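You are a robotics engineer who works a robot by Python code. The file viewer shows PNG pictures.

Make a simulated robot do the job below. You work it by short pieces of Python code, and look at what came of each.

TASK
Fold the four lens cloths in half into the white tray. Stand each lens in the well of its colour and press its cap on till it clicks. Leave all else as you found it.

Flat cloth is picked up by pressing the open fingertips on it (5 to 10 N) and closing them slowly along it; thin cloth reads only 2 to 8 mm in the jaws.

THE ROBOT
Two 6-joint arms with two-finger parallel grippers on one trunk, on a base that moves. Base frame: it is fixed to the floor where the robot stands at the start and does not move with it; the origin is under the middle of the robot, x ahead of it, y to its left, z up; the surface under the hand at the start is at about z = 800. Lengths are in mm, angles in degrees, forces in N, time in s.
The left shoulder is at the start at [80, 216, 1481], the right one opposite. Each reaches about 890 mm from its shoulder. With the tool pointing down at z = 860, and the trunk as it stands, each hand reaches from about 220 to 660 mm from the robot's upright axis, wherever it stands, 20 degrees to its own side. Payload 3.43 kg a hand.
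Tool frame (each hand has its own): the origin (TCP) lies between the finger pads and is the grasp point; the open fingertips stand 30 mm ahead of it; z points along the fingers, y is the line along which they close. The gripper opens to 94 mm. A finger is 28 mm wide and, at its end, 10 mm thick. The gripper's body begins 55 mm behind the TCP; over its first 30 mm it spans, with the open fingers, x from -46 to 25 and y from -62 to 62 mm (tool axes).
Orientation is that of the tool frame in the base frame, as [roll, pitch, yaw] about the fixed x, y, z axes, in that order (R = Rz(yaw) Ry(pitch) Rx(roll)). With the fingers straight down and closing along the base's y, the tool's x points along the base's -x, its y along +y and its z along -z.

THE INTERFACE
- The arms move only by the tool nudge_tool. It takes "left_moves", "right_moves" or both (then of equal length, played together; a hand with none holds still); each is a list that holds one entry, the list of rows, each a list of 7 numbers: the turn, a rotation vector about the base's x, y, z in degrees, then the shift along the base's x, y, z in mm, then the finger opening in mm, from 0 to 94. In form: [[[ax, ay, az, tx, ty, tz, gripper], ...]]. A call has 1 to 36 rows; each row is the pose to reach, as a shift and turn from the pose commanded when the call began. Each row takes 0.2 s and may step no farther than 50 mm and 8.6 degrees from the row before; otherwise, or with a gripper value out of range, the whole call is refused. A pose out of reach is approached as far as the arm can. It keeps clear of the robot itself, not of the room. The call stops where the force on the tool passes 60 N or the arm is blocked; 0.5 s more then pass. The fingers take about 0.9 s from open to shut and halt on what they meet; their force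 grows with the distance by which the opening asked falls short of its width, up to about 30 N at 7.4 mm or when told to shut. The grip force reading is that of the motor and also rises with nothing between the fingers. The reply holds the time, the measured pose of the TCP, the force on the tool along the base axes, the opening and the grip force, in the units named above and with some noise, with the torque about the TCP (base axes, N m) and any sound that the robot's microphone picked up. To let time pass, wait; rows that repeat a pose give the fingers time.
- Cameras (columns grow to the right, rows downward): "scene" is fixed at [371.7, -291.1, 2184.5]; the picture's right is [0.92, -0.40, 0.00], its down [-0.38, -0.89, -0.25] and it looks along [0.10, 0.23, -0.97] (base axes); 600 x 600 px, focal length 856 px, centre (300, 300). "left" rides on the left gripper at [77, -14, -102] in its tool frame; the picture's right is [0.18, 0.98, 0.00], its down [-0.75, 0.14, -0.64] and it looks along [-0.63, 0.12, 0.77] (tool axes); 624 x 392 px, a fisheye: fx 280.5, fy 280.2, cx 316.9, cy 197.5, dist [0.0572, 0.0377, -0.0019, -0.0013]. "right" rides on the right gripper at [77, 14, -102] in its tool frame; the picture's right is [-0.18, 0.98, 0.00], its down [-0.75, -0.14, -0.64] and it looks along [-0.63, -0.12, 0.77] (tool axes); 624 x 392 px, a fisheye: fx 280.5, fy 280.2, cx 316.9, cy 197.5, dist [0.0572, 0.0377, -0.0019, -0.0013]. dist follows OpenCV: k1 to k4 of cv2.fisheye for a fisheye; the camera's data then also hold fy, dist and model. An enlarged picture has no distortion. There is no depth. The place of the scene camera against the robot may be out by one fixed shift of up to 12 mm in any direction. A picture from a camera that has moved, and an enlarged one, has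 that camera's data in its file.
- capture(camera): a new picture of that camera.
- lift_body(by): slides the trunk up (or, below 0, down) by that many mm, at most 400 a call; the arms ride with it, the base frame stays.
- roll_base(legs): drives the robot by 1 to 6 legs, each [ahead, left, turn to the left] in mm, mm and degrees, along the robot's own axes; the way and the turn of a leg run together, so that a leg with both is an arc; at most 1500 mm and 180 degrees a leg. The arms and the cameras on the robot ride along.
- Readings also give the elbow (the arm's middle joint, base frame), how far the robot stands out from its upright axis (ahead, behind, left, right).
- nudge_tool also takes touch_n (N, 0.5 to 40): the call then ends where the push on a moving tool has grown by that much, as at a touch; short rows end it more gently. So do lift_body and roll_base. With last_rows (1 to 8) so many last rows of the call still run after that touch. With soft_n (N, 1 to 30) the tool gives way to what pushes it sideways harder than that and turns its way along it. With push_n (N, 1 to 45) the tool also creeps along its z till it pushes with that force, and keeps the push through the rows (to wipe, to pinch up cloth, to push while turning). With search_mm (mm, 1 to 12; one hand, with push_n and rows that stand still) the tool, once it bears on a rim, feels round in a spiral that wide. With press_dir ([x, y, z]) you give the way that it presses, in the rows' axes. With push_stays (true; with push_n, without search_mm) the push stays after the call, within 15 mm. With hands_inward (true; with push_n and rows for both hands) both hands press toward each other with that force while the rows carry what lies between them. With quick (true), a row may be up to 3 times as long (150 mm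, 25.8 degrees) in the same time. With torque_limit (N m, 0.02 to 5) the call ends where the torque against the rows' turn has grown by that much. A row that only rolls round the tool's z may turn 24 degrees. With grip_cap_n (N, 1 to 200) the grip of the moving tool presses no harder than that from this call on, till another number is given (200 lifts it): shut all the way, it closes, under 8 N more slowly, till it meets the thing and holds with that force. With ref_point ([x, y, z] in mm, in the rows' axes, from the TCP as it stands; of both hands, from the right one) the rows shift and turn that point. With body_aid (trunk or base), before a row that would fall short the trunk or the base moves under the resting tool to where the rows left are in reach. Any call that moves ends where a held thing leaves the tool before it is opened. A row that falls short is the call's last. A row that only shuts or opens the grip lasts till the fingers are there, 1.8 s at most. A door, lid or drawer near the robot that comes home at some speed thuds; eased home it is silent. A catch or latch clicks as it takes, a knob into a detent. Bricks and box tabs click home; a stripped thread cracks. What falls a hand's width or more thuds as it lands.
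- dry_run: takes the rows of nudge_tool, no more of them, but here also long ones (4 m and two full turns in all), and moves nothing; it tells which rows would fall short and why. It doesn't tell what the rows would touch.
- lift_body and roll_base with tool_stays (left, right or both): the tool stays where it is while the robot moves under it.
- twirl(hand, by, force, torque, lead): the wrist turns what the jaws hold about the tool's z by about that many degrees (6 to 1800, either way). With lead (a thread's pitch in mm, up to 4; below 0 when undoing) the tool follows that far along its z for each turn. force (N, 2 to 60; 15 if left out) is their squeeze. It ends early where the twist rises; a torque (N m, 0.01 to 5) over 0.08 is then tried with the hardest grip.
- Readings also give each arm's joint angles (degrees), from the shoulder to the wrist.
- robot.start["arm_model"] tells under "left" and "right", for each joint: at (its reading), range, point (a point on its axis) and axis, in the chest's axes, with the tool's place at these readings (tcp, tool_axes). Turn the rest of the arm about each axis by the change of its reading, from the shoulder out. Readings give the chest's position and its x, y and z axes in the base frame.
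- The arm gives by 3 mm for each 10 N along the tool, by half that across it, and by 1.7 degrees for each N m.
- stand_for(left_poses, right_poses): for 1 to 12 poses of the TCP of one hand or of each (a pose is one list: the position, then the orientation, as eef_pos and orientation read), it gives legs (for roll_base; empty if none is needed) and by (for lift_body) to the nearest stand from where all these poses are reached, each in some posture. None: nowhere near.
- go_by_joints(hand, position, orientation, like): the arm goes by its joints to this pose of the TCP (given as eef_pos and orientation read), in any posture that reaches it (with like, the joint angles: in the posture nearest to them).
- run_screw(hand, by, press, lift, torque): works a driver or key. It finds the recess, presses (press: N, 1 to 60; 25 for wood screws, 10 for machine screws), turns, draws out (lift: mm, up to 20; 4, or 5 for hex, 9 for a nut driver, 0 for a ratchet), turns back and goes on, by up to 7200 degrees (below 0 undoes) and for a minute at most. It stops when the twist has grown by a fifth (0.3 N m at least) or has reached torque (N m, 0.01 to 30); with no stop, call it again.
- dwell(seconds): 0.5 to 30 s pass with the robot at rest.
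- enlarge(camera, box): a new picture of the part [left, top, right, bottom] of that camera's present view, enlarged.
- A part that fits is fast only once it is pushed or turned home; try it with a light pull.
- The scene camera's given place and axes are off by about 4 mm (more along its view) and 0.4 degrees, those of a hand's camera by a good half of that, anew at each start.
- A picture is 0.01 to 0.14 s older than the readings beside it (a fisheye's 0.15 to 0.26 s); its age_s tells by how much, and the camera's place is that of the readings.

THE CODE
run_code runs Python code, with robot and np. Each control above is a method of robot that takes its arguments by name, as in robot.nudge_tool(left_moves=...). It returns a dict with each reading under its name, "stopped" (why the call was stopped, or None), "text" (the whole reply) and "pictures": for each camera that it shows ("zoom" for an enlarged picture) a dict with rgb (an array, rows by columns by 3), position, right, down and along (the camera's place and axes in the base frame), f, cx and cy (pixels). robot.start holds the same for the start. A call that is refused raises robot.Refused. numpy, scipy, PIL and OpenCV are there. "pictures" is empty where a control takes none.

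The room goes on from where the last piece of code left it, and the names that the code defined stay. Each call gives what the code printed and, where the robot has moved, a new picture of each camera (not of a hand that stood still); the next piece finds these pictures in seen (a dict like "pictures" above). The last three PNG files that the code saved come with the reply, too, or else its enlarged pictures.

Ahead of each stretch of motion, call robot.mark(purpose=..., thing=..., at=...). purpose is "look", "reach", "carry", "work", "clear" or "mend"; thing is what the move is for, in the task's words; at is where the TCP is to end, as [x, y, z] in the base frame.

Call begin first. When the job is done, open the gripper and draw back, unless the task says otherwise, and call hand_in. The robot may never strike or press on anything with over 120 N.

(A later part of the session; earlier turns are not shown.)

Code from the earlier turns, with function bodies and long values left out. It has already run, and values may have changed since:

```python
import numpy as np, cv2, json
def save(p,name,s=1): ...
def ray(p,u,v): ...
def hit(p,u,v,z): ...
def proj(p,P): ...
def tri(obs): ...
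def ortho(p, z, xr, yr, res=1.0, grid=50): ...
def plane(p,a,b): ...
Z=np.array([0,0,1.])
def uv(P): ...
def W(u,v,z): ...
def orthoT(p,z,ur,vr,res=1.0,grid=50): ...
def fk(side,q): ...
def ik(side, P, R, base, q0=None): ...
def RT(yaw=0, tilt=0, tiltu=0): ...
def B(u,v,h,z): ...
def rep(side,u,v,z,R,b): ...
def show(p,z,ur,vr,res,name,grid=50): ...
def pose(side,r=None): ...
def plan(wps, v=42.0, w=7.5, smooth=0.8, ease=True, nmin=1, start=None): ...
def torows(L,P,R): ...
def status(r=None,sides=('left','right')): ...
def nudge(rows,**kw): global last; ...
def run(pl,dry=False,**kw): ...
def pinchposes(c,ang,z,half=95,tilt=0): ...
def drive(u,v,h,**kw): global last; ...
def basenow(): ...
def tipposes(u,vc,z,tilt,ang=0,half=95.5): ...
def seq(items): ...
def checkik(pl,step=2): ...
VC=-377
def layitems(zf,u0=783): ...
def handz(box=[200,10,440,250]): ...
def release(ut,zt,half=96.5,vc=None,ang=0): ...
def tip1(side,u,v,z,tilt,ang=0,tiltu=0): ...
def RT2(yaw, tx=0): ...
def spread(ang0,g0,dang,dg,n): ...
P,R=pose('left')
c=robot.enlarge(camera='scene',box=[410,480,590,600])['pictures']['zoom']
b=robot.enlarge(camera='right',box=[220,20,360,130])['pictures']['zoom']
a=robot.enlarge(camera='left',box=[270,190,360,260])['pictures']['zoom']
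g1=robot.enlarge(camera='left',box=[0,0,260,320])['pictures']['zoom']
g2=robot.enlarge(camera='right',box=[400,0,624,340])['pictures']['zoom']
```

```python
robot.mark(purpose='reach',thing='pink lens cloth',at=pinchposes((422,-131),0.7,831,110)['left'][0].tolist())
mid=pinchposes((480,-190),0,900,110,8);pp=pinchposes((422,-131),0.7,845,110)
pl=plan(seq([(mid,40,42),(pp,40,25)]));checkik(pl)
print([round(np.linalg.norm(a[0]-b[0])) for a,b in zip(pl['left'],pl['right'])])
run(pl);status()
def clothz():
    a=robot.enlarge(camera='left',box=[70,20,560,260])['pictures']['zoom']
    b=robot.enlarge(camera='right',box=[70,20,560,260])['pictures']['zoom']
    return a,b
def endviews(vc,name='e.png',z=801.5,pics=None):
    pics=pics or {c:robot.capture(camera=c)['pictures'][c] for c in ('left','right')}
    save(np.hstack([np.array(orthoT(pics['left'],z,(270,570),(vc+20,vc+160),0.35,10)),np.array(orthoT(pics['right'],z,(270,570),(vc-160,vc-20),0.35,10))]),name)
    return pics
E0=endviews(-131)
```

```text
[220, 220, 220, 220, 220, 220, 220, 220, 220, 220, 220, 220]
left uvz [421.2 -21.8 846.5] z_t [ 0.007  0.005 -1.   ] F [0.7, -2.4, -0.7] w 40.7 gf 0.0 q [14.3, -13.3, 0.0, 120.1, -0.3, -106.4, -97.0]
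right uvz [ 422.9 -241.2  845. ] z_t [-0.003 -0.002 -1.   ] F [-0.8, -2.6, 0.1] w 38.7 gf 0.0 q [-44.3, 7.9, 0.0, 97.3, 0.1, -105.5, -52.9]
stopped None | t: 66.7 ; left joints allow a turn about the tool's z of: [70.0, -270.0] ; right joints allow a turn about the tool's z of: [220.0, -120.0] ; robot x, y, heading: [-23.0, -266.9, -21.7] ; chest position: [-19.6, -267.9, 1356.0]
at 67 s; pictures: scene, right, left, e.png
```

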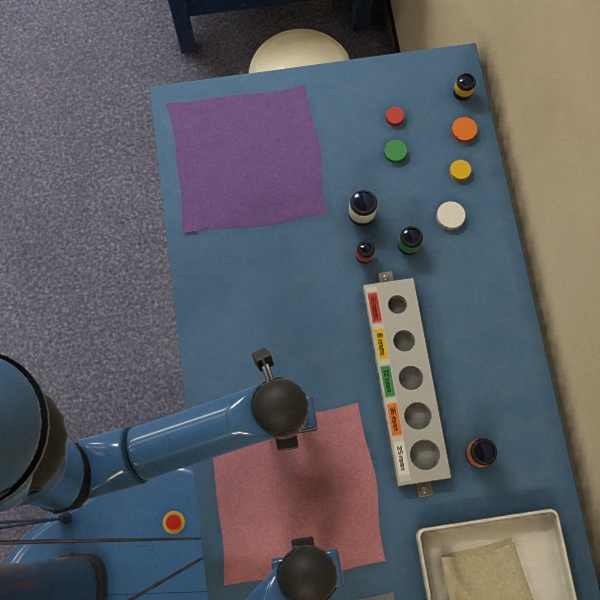

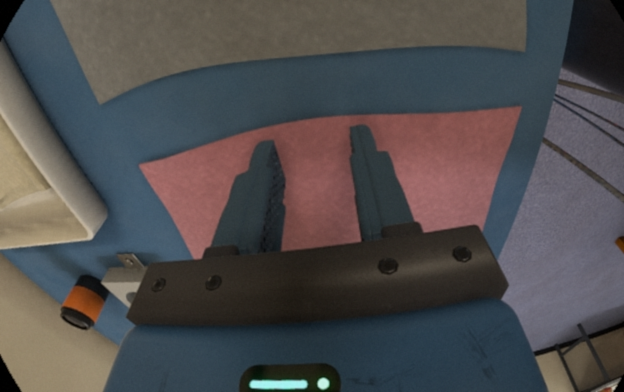

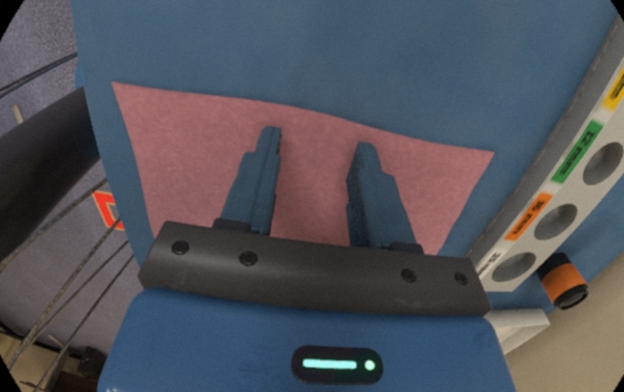

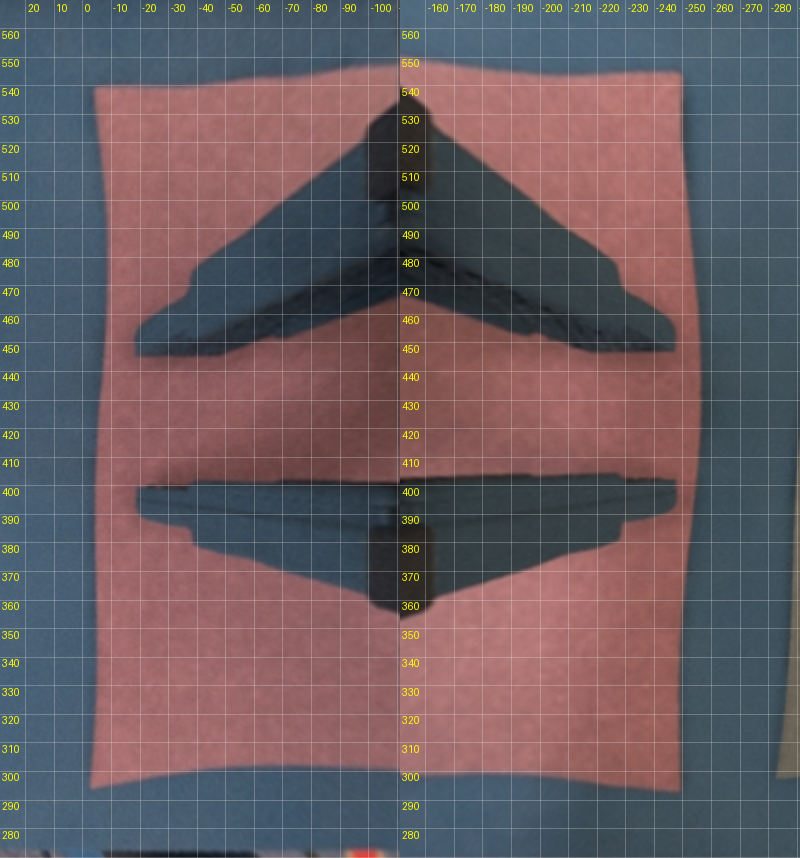

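```python
def pinch2(l,r,z,tilt=0):
    ang=-np.degrees(np.arctan2(l[0]-r[0],l[1]-r[1]))
    return {'left':(W(l[0],l[1],z),RT(-90+ang,tilt)),'right':(W(r[0],r[1],z),RT(90+ang,tilt))}
LR=('left','right')
pp=pinch2((419.5,-25),(421,-238),833)
run(plan(seq([(pp,40,6)]),smooth=0.4));status()
robot.mark(purpose='work',thing='pink lens cloth',at=pose('left')[0].tolist())
nudge({s:[[0,0,0,0,0,0,40]]*5 for s in LR},push_n=9);status()
E1=endviews(-131,'e1.png')
nudge({s:[[0,0,0,0,0,0,g] for g in (33,26)] for s in LR},push_n=9);status()
E2=endviews(-131,'e2.png')
```

```text
left uvz [419.4 -24.9 832.6] z_t [-0.003 -0.002 -1.   ] F [1.9, -0.4, 1.0] w 40.7 gf 0.0 q [14.0, -13.6, 0.0, 117.9, 0.1, -104.5, -97.1]
right uvz [ 421.6 -237.7  833.2] z_t [-0.003 -0.002 -1.   ] F [-3.5, -0.9, 1.0] w 38.7 gf 0.0 q [-44.8, 7.9, 0.0, 95.3, 0.1, -103.4, -52.4]
stopped None | t: 68.0 ; left joints allow a turn about the tool's z of: [70.0, -270.0] ; right joints allow a turn about the tool's z of: [220.0, -120.0] ; robot x, y, heading: [-23.0, -266.9, -21.7] ; chest position: [-19.7, -267.9, 1356.0]
left uvz [418.8 -24.9 831.6] z_t [ 0.  0. -1.] F [1.5, -2.2, 9.5] w 38.5 gf 2.4 q [13.9, -13.7, 0.0, 117.7, 0.0, -104.0, -97.1]
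right uvz [ 421.6 -237.8  831.2] z_t [ 0.    -0.002 -1.   ] F [-3.9, -1.0, 7.5] w 38.7 gf 0.2 q [-44.8, 7.9, 0.0, 94.8, -0.1, -102.8, -52.4]
stopped None | t: 69.2 ; left joints allow a turn about the tool's z of: [70.0, -270.0] ; right joints allow a turn about the tool's z of: [220.0, -120.0] ; robot x, y, heading: [-23.0, -266.9, -21.7] ; chest position: [-21.1, -268.1, 1356.1]
left uvz [419.2 -25.2 831.6] z_t [-0.002  0.002 -1.   ] F [1.7, -0.5, 7.3] w 24.4 gf 2.0 q [13.8, -13.6, 0.0, 117.6, -0.1, -104.2, -96.9]
right uvz [ 420.7 -237.5  831.2] z_t [ 0.    -0.002 -1.   ] F [-4.5, -0.7, 8.0] w 25.2 gf 2.2 q [-45.0, 7.8, 0.0, 95.0, -0.1, -102.9, -52.3]
stopped None | t: 70.6 ; left joints allow a turn about the tool's z of: [70.0, -270.0] ; right joints allow a turn about the tool's z of: [220.0, -120.0] ; robot x, y, heading: [-22.9, -266.9, -21.7] ; chest position: [-21.0, -268.1, 1356.0]
at 71 s; pictures: scene, right, left, e1.png, e2.png
```

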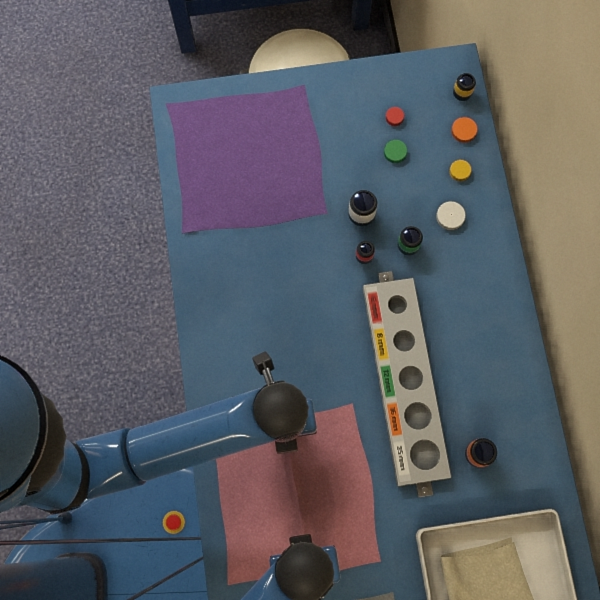

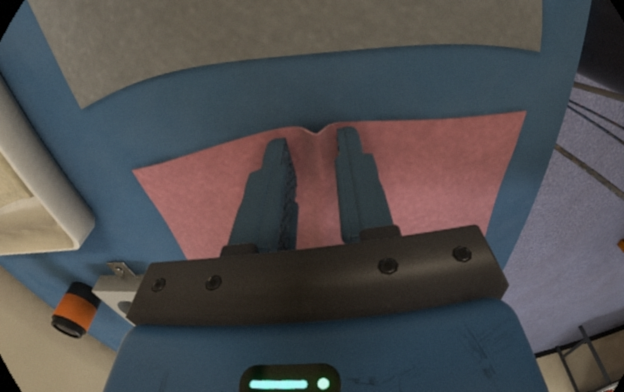

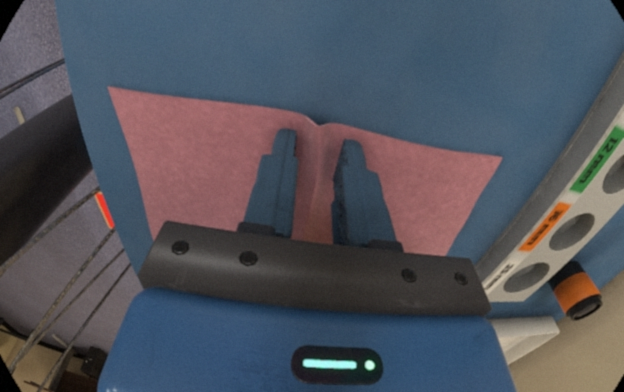

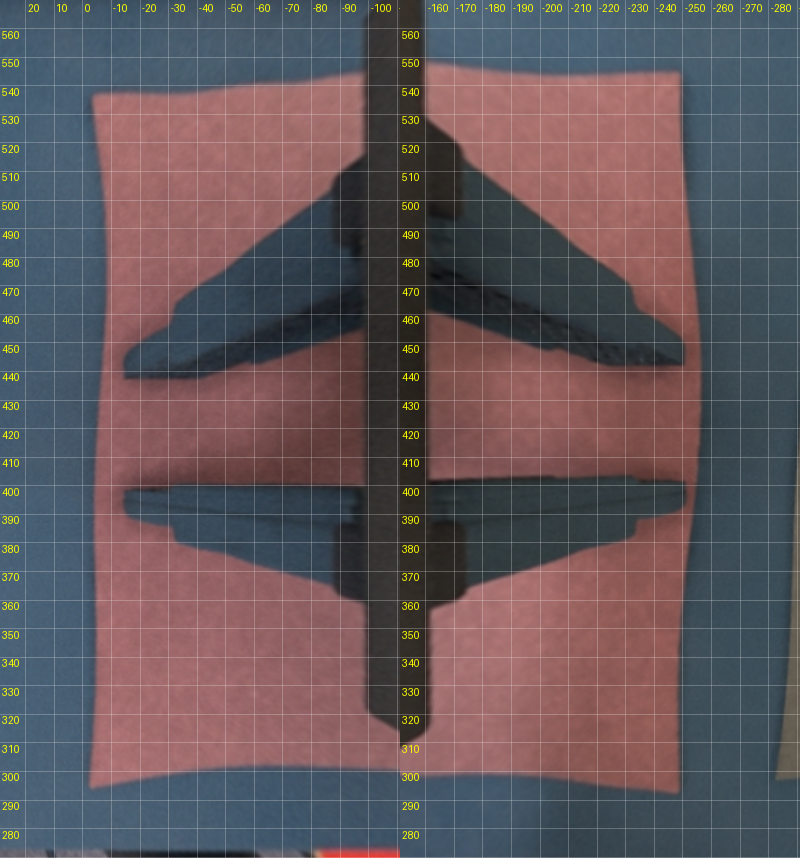

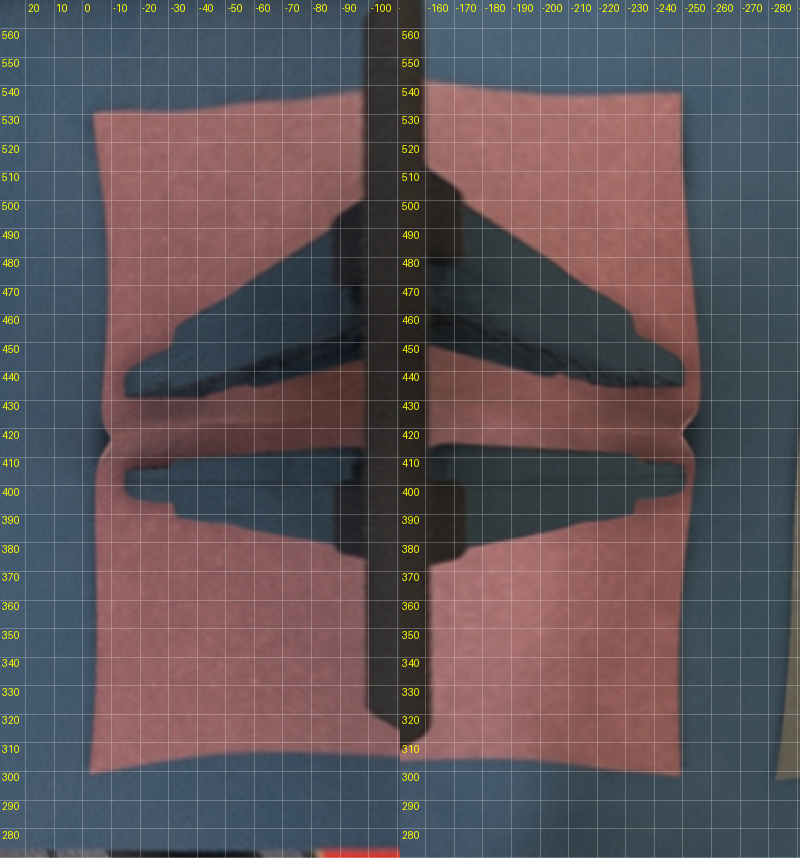

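```python
nudge({s:[[0,0,0,0,0,0,g] for g in (19,12,0)] for s in LR},push_n=8);status()
E3=endviews(-131,'e3.png');handz([240,70,400,200]);
```

```text
left uvz [419.3 -25.  831.6] z_t [ 0.005  0.    -1.   ] F [1.5, -1.9, 8.7] w 2.8 gf 7.1 q [14.0, -13.7, 0.0, 117.6, 0.1, -103.8, -97.0]
right uvz [ 419.4 -237.3  831.2] z_t [ 0.    -0.002 -1.   ] F [-7.4, 1.4, 7.6] w 3.2 gf 5.9 q [-45.0, 7.7, 0.0, 95.0, 0.0, -102.8, -52.2]
stopped None | t: 77.2 ; left joints allow a turn about the tool's z of: [70.0, -270.0] ; right joints allow a turn about the tool's z of: [220.0, -120.0] ; robot x, y, heading: [-23.0, -266.9, -21.7] ; chest position: [-21.8, -267.9, 1356.0]
at 77 s; pictures: scene, right, left, e3.png, hz.png
```

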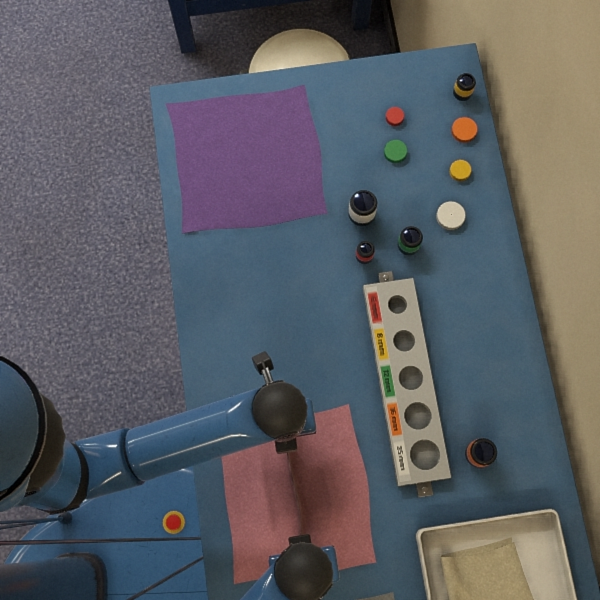

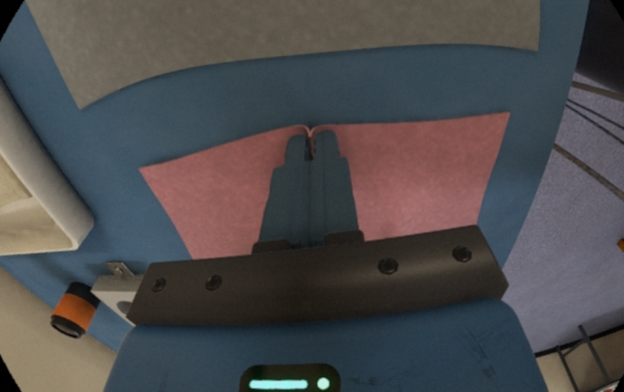

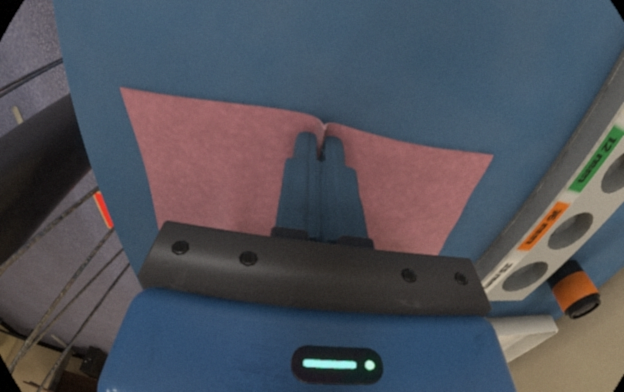

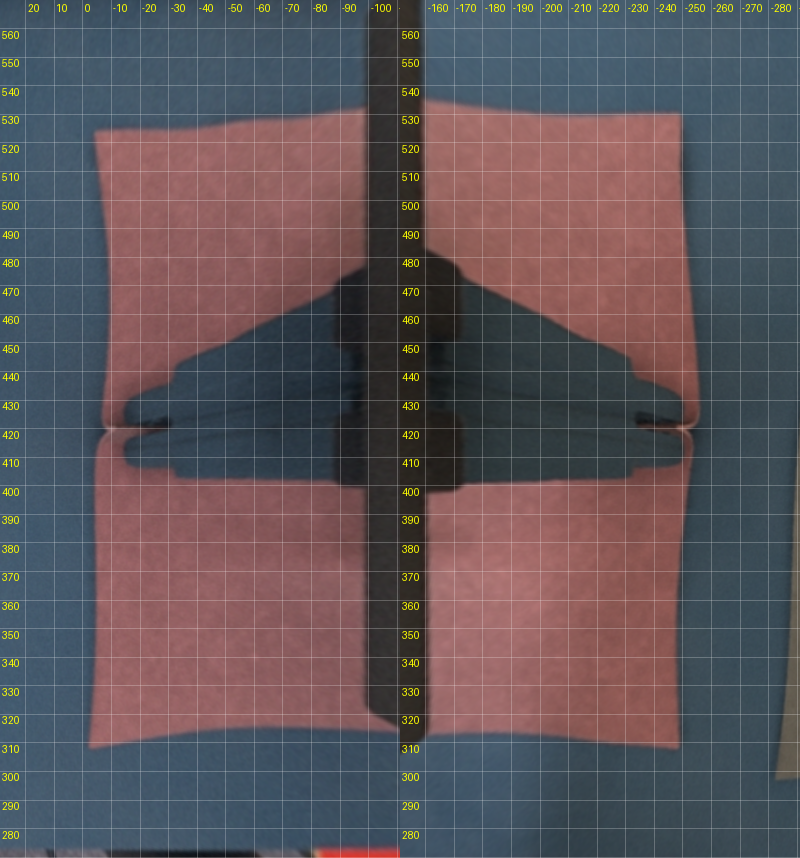

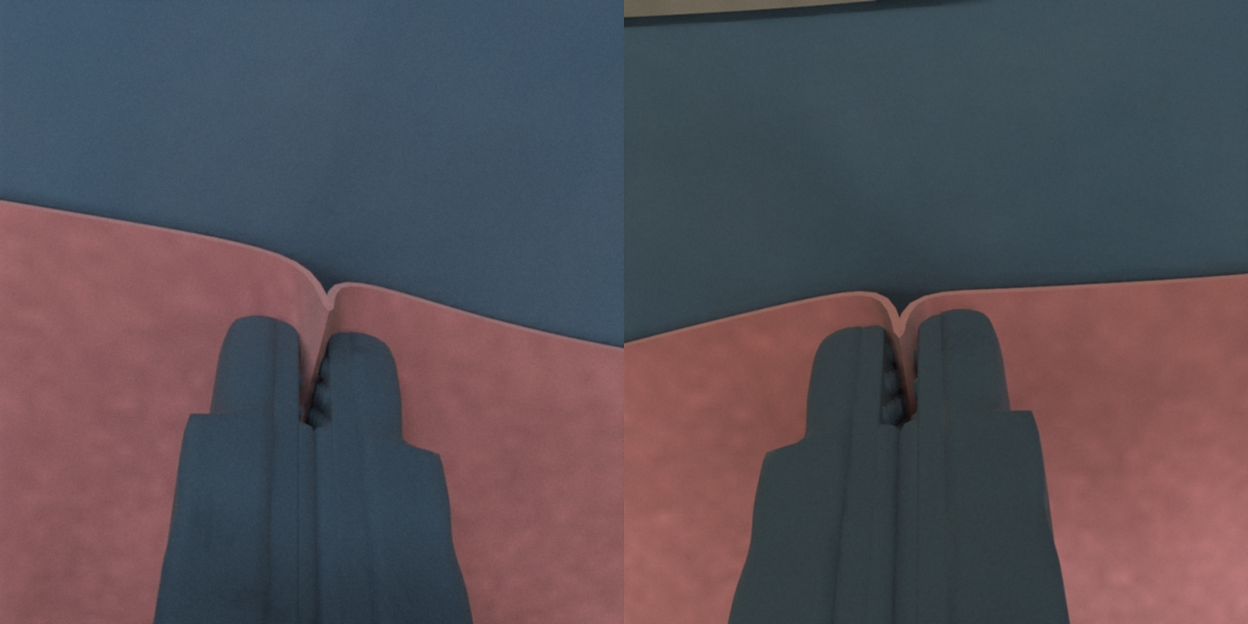

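```python
H=106.3
robot.mark(purpose='carry',thing='pink lens cloth',at=tipposes(672,VC,822,30,half=H)['left'][0].tolist())
it=[(tipposes(420,-131,840,0,0,H),0,14),(tipposes(440,-135,905,10,0,H),0,22),(tipposes(500,-190,955,21,0,H),0,28)]
pl=plan(seq(it));checkik(pl);run(pl);status()
handz([230,20,400,190]);
```

```text
left uvz [489.3 -83.4 979.1] z_t [ 0.35  -0.006 -0.937] F [-0.2, -1.8, -0.7] w 2.8 gf 7.2 q [1.4, -5.9, 0.0, 136.8, -1.6, -110.3, -85.7]
right uvz [ 491.1 -297.   980.5] z_t [ 0.355  0.003 -0.935] F [-0.3, -1.3, -1.2] w 2.8 gf 4.7 q [-37.8, 9.1, 0.0, 119.2, -11.2, -109.9, -64.2]
stopped None | t: 80.1 ; left joints allow a turn about the tool's z of: [80.0, -250.0] ; right joints allow a turn about the tool's z of: [230.0, -100.0] ; robot x, y, heading: [-23.0, -266.9, -21.7] ; chest position: [-19.5, -267.8, 1356.0]
at 80 s; pictures: scene, right, left, hz.png
```

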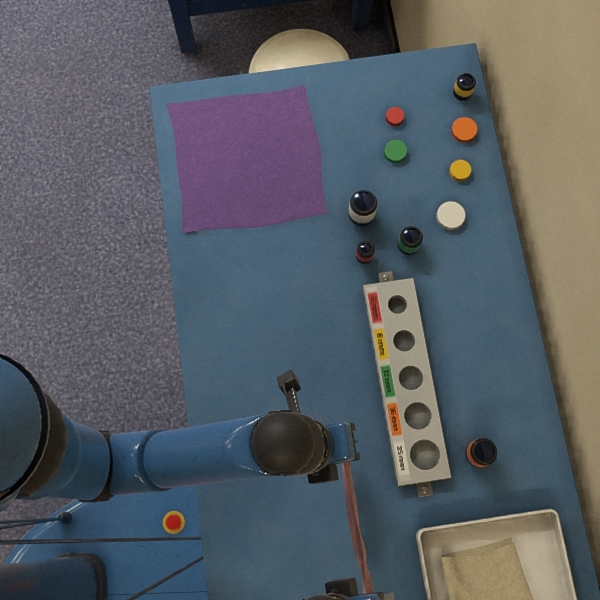

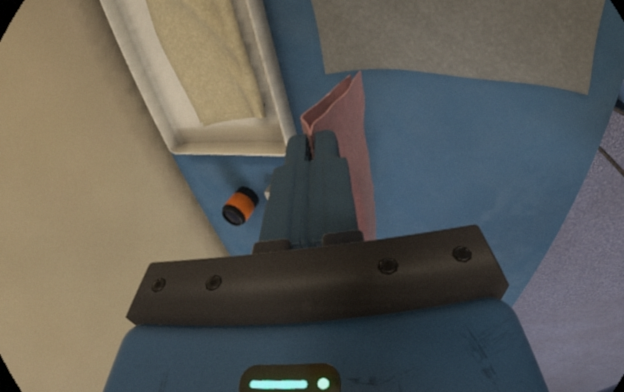

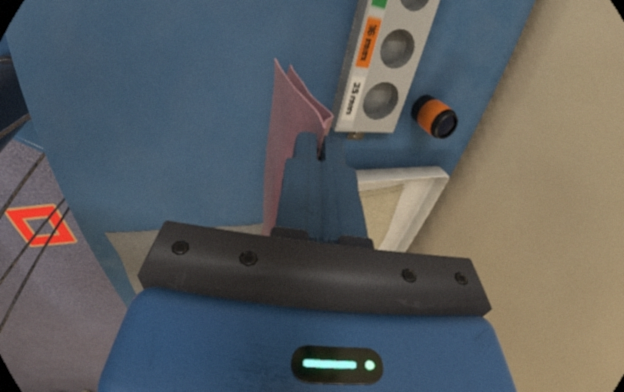

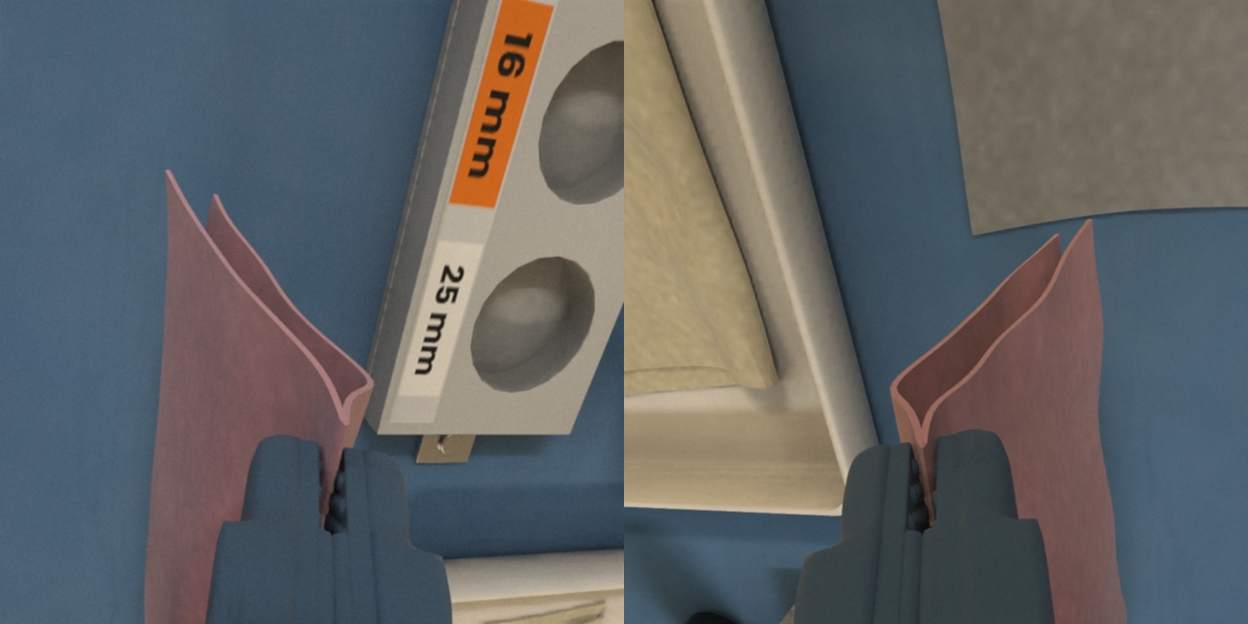

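```python
bb=robot.enlarge(camera='right',box=[100,0,300,170])['pictures']['zoom']
show(bb,807,(590,830),(-560,-200),0.5,'b.png')
def layitems(zf,u0,vc,H,uend,zend):
    T=lambda u,z,t:tipposes(u,vc,z,t,0,H)
    return [(T(u0,zf+130,24),0,18),(T(u0-1,zf+114,24),0,14),(T(u0-13,zf+100,25),0,12),(T(u0-41,zf+78,27),0,13),(T(u0-71,zf+50,29),0,13),(T(u0-95,zf+28,30),0,13),(T(uend,zend,30),0,10)]
it=[(tipposes(540,-310,962,22,0,H),0,32),(tipposes(620,-372,964,22,0,H),0,32),(tipposes(745,-380,960,23,0,H),0,28)]+layitems(806,783,-380,H,666,822)
pl=plan(seq(it));checkik(pl);print(len(pl['left']));run(pl);status()
a,b=handz([200,10,470,250])
save(np.hstack([np.array(orthoT(p,808,(590,830),(-560,-200),0.55)) for p in (a,b)]),'c.png')
```

```text
30
left uvz [ 651.2 -273.6  848.2] z_t [ 0.498  0.001 -0.867] F [1.0, -1.9, 0.4] w 2.8 gf 7.0 q [-22.0, 15.0, 0.0, 83.5, -14.6, -72.3, -60.5]
right uvz [ 651. -486.  848.] z_t [ 0.499 -0.003 -0.867] F [0.9, -1.6, 1.2] w 2.8 gf 4.2 q [-6.8, 14.1, 0.0, 84.8, -0.3, -68.9, -90.0]
stopped None | t: 88.4 ; left joints allow a turn about the tool's z of: [110.0, -230.0] ; right joints allow a turn about the tool's z of: [260.0, -80.0] ; robot x, y, heading: [-22.9, -266.9, -21.7] ; chest position: [-19.6, -268.1, 1356.0]
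at 88 s; pictures: scene, right, left, b.png, hz.png, c.png
```

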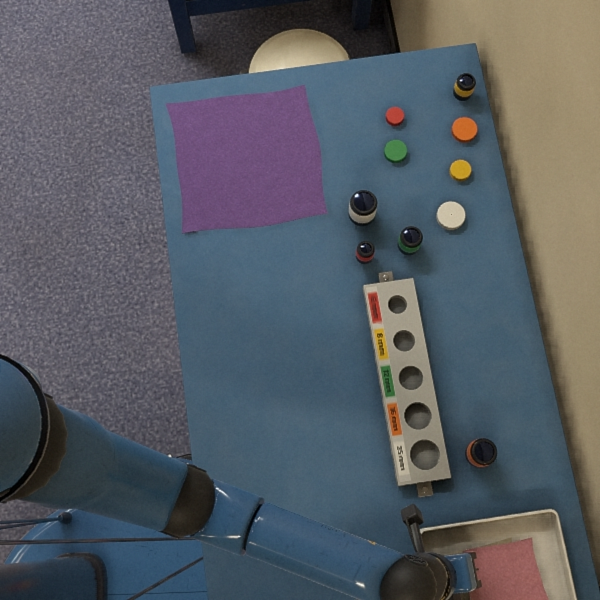

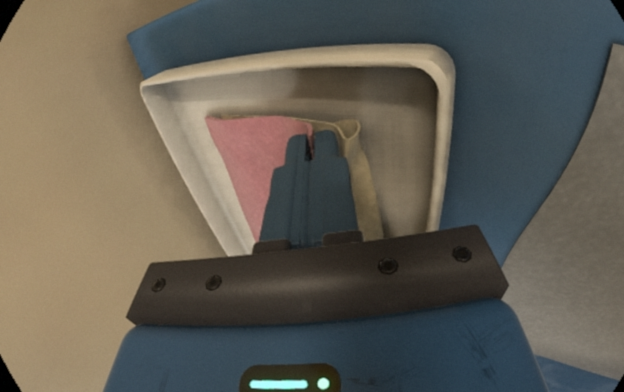

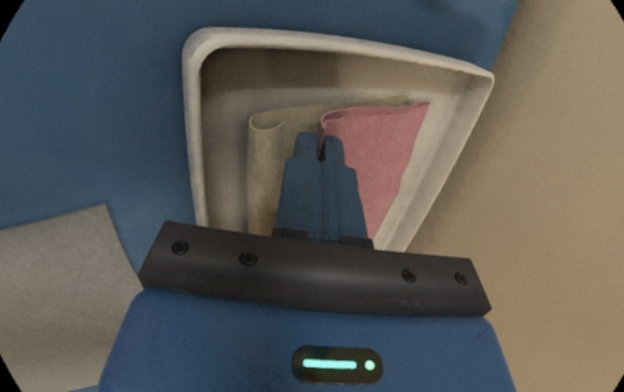

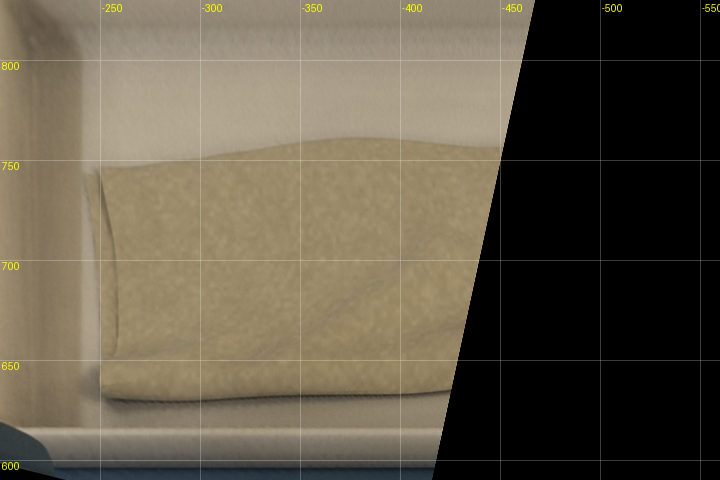

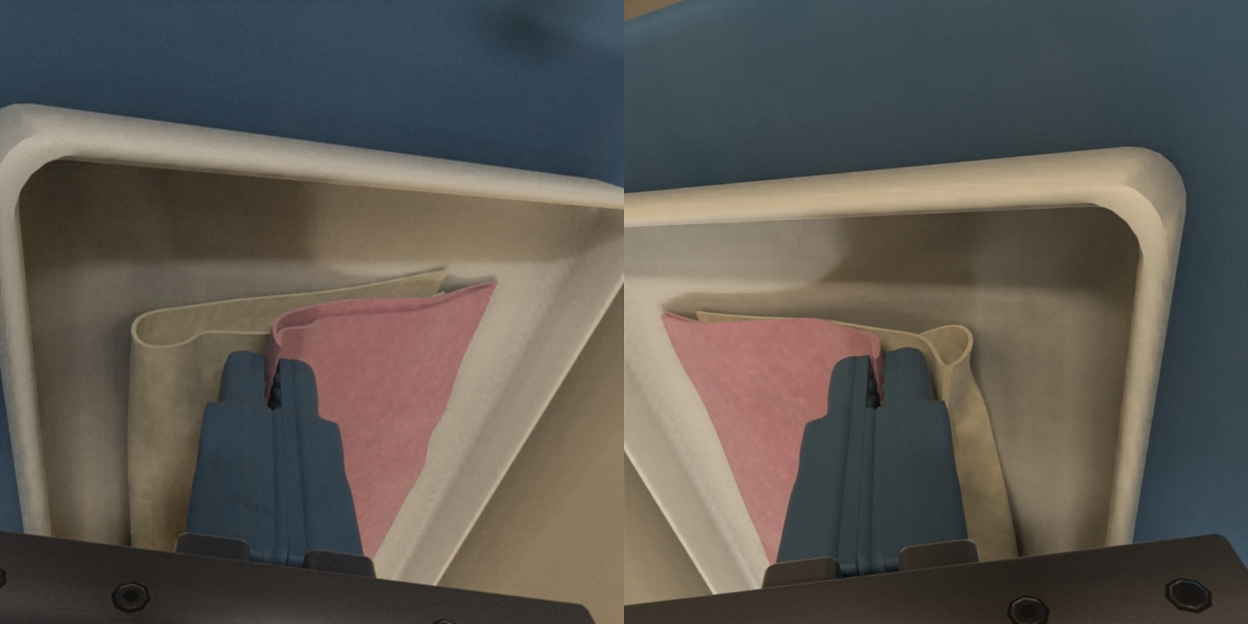

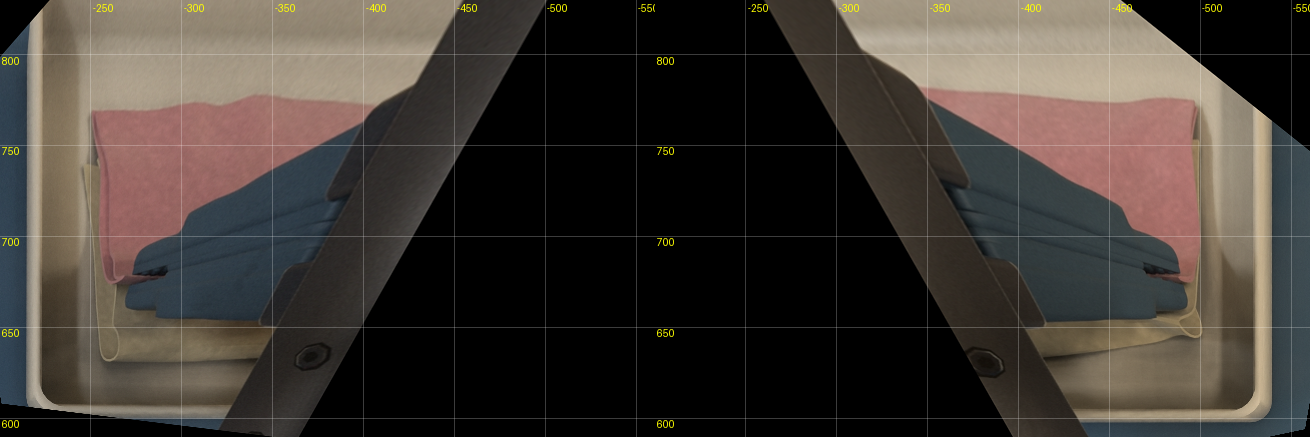

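```python
robot.mark(purpose='clear',thing='pink lens cloth',at=tipposes(610,-390,900,20,half=H)['left'][0].tolist())
def release(ut,zt,half,vc,end):
    st={s:(*pose(s),14.) for s in LR}
    rel=[(tipposes(ut-14,vc,zt+19,30,0,half),24,8),(end,40,25)]
    pl=plan(seq(rel),smooth=0.6,start=st)
    pl={s:[st[s]]+pl[s] for s in pl}
    return run(pl)
release(666,822,H,-380,tipposes(615,-388,900,20,0,H));status()
a,b=handz([190,10,470,260])
save(np.hstack([np.array(orthoT(p,809,(590,830),(-560,-200),0.55)) for p in (a,b)]),'c.png')
```

```text
left uvz [ 604.8 -281.8  928. ] z_t [ 0.345  0.004 -0.938] F [0.4, -1.9, -0.2] w 38.4 gf 0.1 q [-23.9, 16.3, 0.0, 98.9, -10.4, -97.6, -62.4]
right uvz [ 604.3 -495.3  928.5] z_t [ 0.345  0.005 -0.938] F [-0.8, -0.4, 0.1] w 38.7 gf 0.2 q [-5.4, 14.6, 0.0, 101.5, 0.8, -95.9, -90.8]
stopped None | t: 91.1 ; left joints allow a turn about the tool's z of: [110.0, -230.0] ; right joints allow a turn about the tool's z of: [260.0, -80.0] ; robot x, y, heading: [-23.0, -266.9, -21.7] ; chest position: [-19.6, -268.0, 1356.0]
at 91 s; pictures: scene, right, left, hz.png, c.png
```

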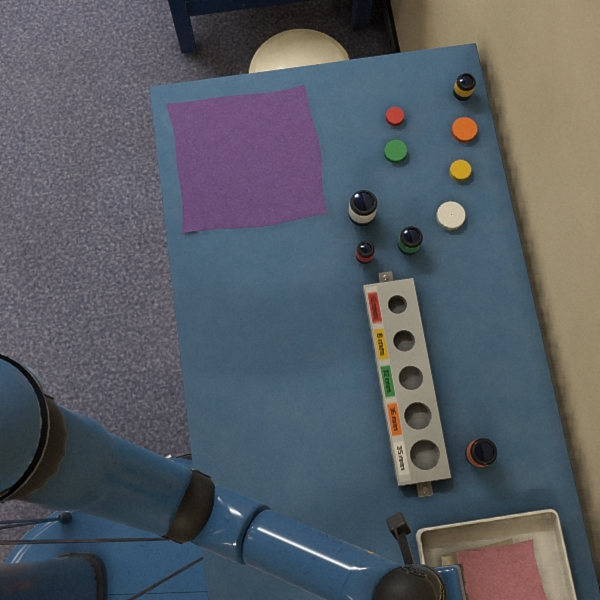

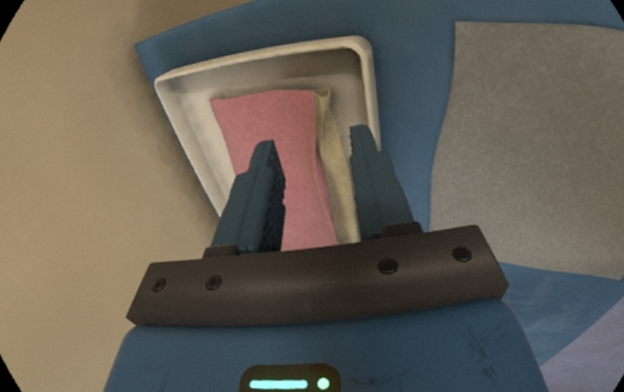

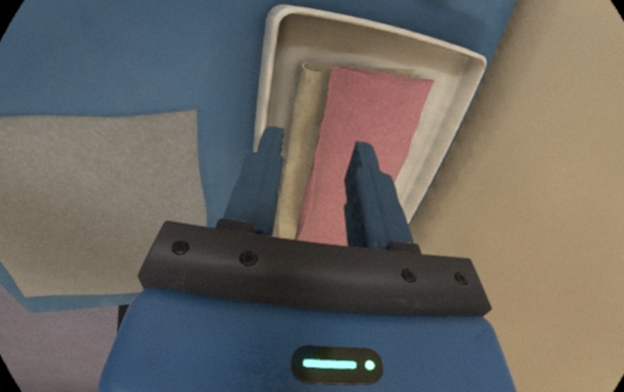

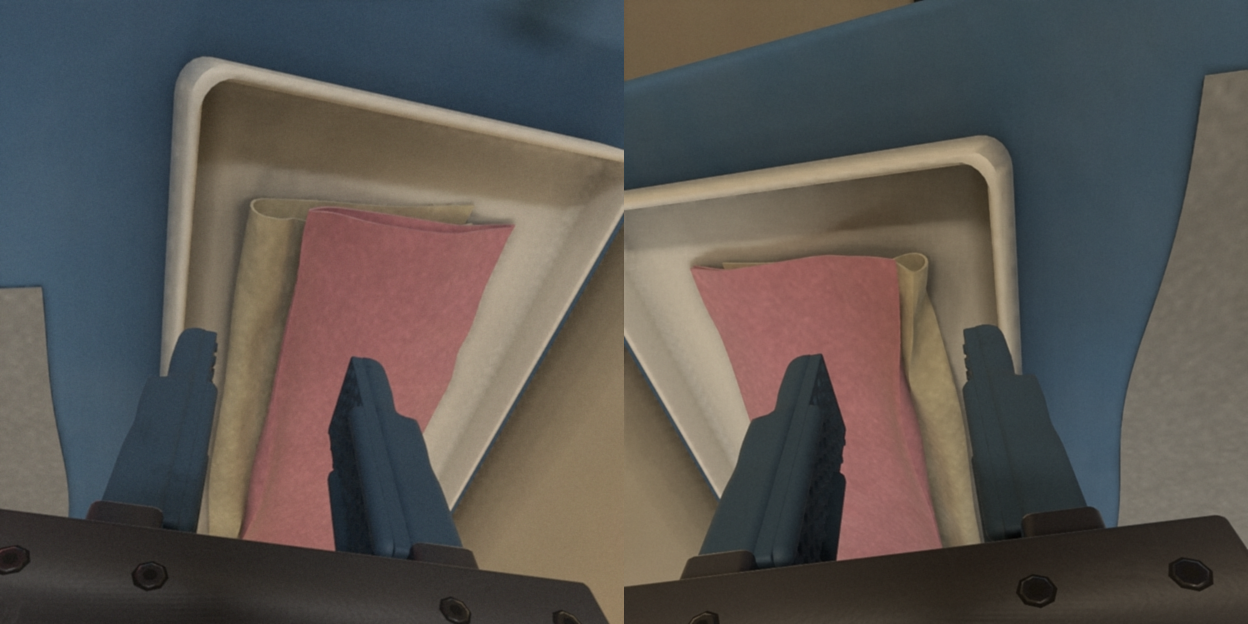

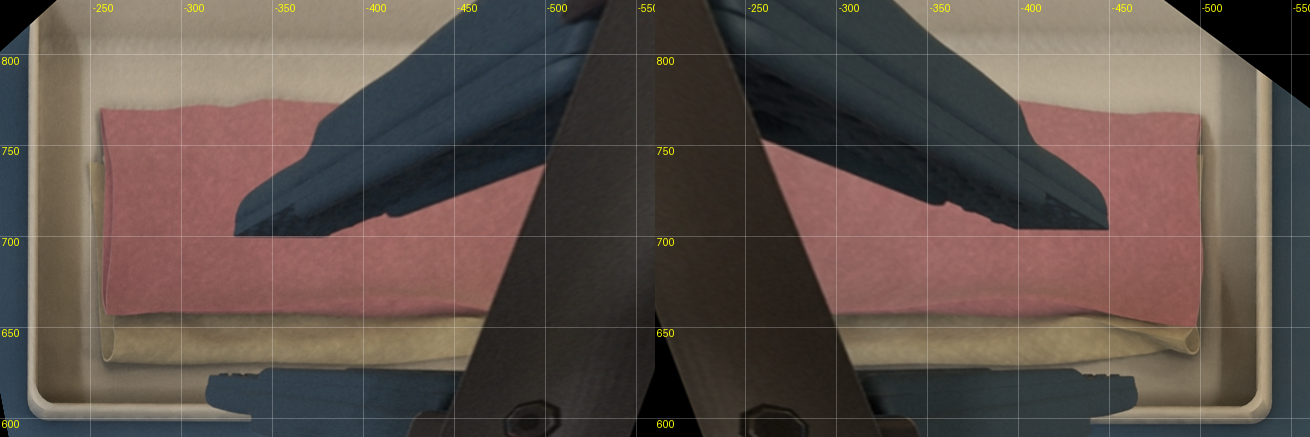

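```python
pp=pinch2((425,-316),(416.5,-524),845)
robot.mark(purpose='reach',thing='grey lens cloth',at=pinch2((425,-316),(416.5,-524),831)['left'][0].tolist())
mid=pinchposes((490,-410),-1.5,895,104.5,7)
pl=plan(seq([(mid,40,35),(pp,40,25)]));checkik(pl);run(pl);status()
E0=endviews(-420)
```

```text
left uvz [ 424.2 -315.9  844.8] z_t [ 0.003 -0.    -1.   ] F [2.9, -1.1, 0.5] w 38.4 gf 0.0 q [-37.1, 3.1, 0.0, 103.2, -0.1, -106.1, -48.7]
right uvz [ 416.2 -523.9  845. ] z_t [ 0.003 -0.004 -1.   ] F [1.1, -0.3, -0.7] w 38.7 gf 0.0 q [0.0, -6.1, 0.0, 113.3, -0.2, -106.9, -94.3]
stopped None | t: 93.6 ; left joints allow a turn about the tool's z of: [120.0, -220.0] ; right joints allow a turn about the tool's z of: [260.0, -70.0] ; robot x, y, heading: [-22.9, -266.9, -21.7] ; chest position: [-19.6, -267.9, 1356.0]
at 94 s; pictures: scene, right, left, e.png
```

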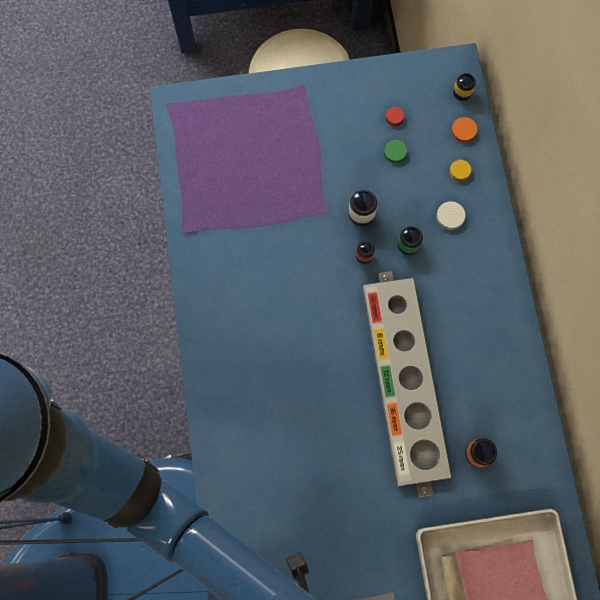

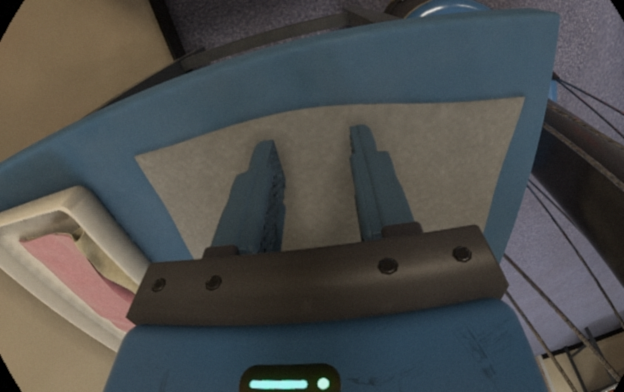

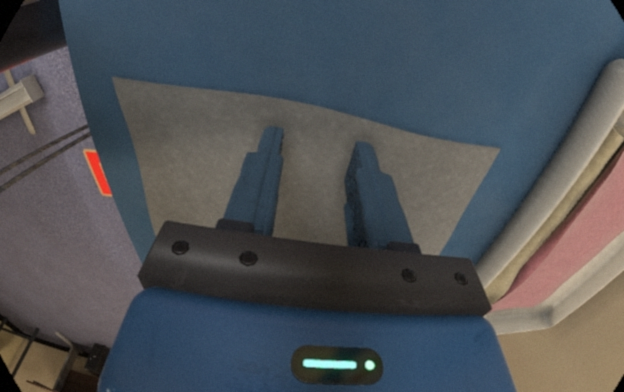

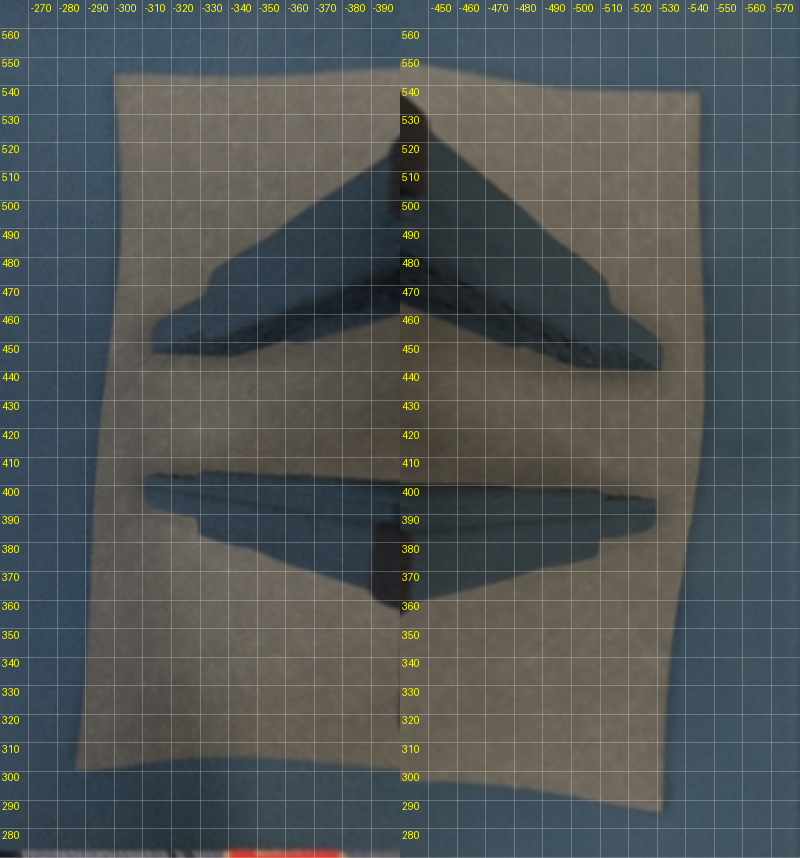

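```python
pp=pinch2((423.7,-317),(415,-524),833)
run(plan(seq([(pp,40,6)]),smooth=0.4))
robot.mark(purpose='work',thing='grey lens cloth',at=pose('left')[0].tolist())
nudge({s:[[0,0,0,0,0,0,40]]*5 for s in LR},push_n=9);status()
nudge({s:[[0,0,0,0,0,0,g] for g in (33,26,19,12,0)] for s in LR},push_n=9);status()
E3=endviews(-420,'e3.png');handz([240,70,400,200]);
```

```text
left uvz [ 424.3 -317.   831.6] z_t [ 0. -0. -1.] F [2.5, 0.4, 8.9] w 38.4 gf 0.1 q [-37.1, 3.2, 0.0, 100.6, 0.0, -103.9, -48.7]
right uvz [ 415.3 -524.   831.2] z_t [ 0.003 -0.007 -1.   ] F [-0.9, -2.5, 11.2] w 38.7 gf 0.1 q [0.0, -6.5, 0.0, 111.0, -0.3, -104.4, -94.3]
stopped None | t: 96.0 ; left joints allow a turn about the tool's z of: [120.0, -220.0] ; right joints allow a turn about the tool's z of: [260.0, -70.0] ; robot x, y, heading: [-23.0, -266.9, -21.7] ; chest position: [-20.9, -267.0, 1356.1]
left uvz [ 424.5 -317.6  831.7] z_t [ 0.001 -0.009 -1.   ] F [3.1, -2.9, 9.2] w 2.3 gf 30.0 q [-36.9, 3.1, 0.0, 100.7, 0.3, -103.5, -48.5]
right uvz [ 414.6 -523.9  831.2] z_t [ 0.002 -0.    -1.   ] F [-2.9, -0.6, 9.4] w 2.4 gf 29.7 q [0.2, -6.5, 0.0, 111.0, 0.0, -104.5, -94.3]
stopped None | t: 99.2 ; left joints allow a turn about the tool's z of: [120.0, -220.0] ; right joints allow a turn about the tool's z of: [260.0, -70.0] ; robot x, y, heading: [-23.0, -266.9, -21.7] ; chest position: [-21.3, -266.9, 1356.1]
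at 99 s; pictures: scene, right, left, e3.png, hz.png
```

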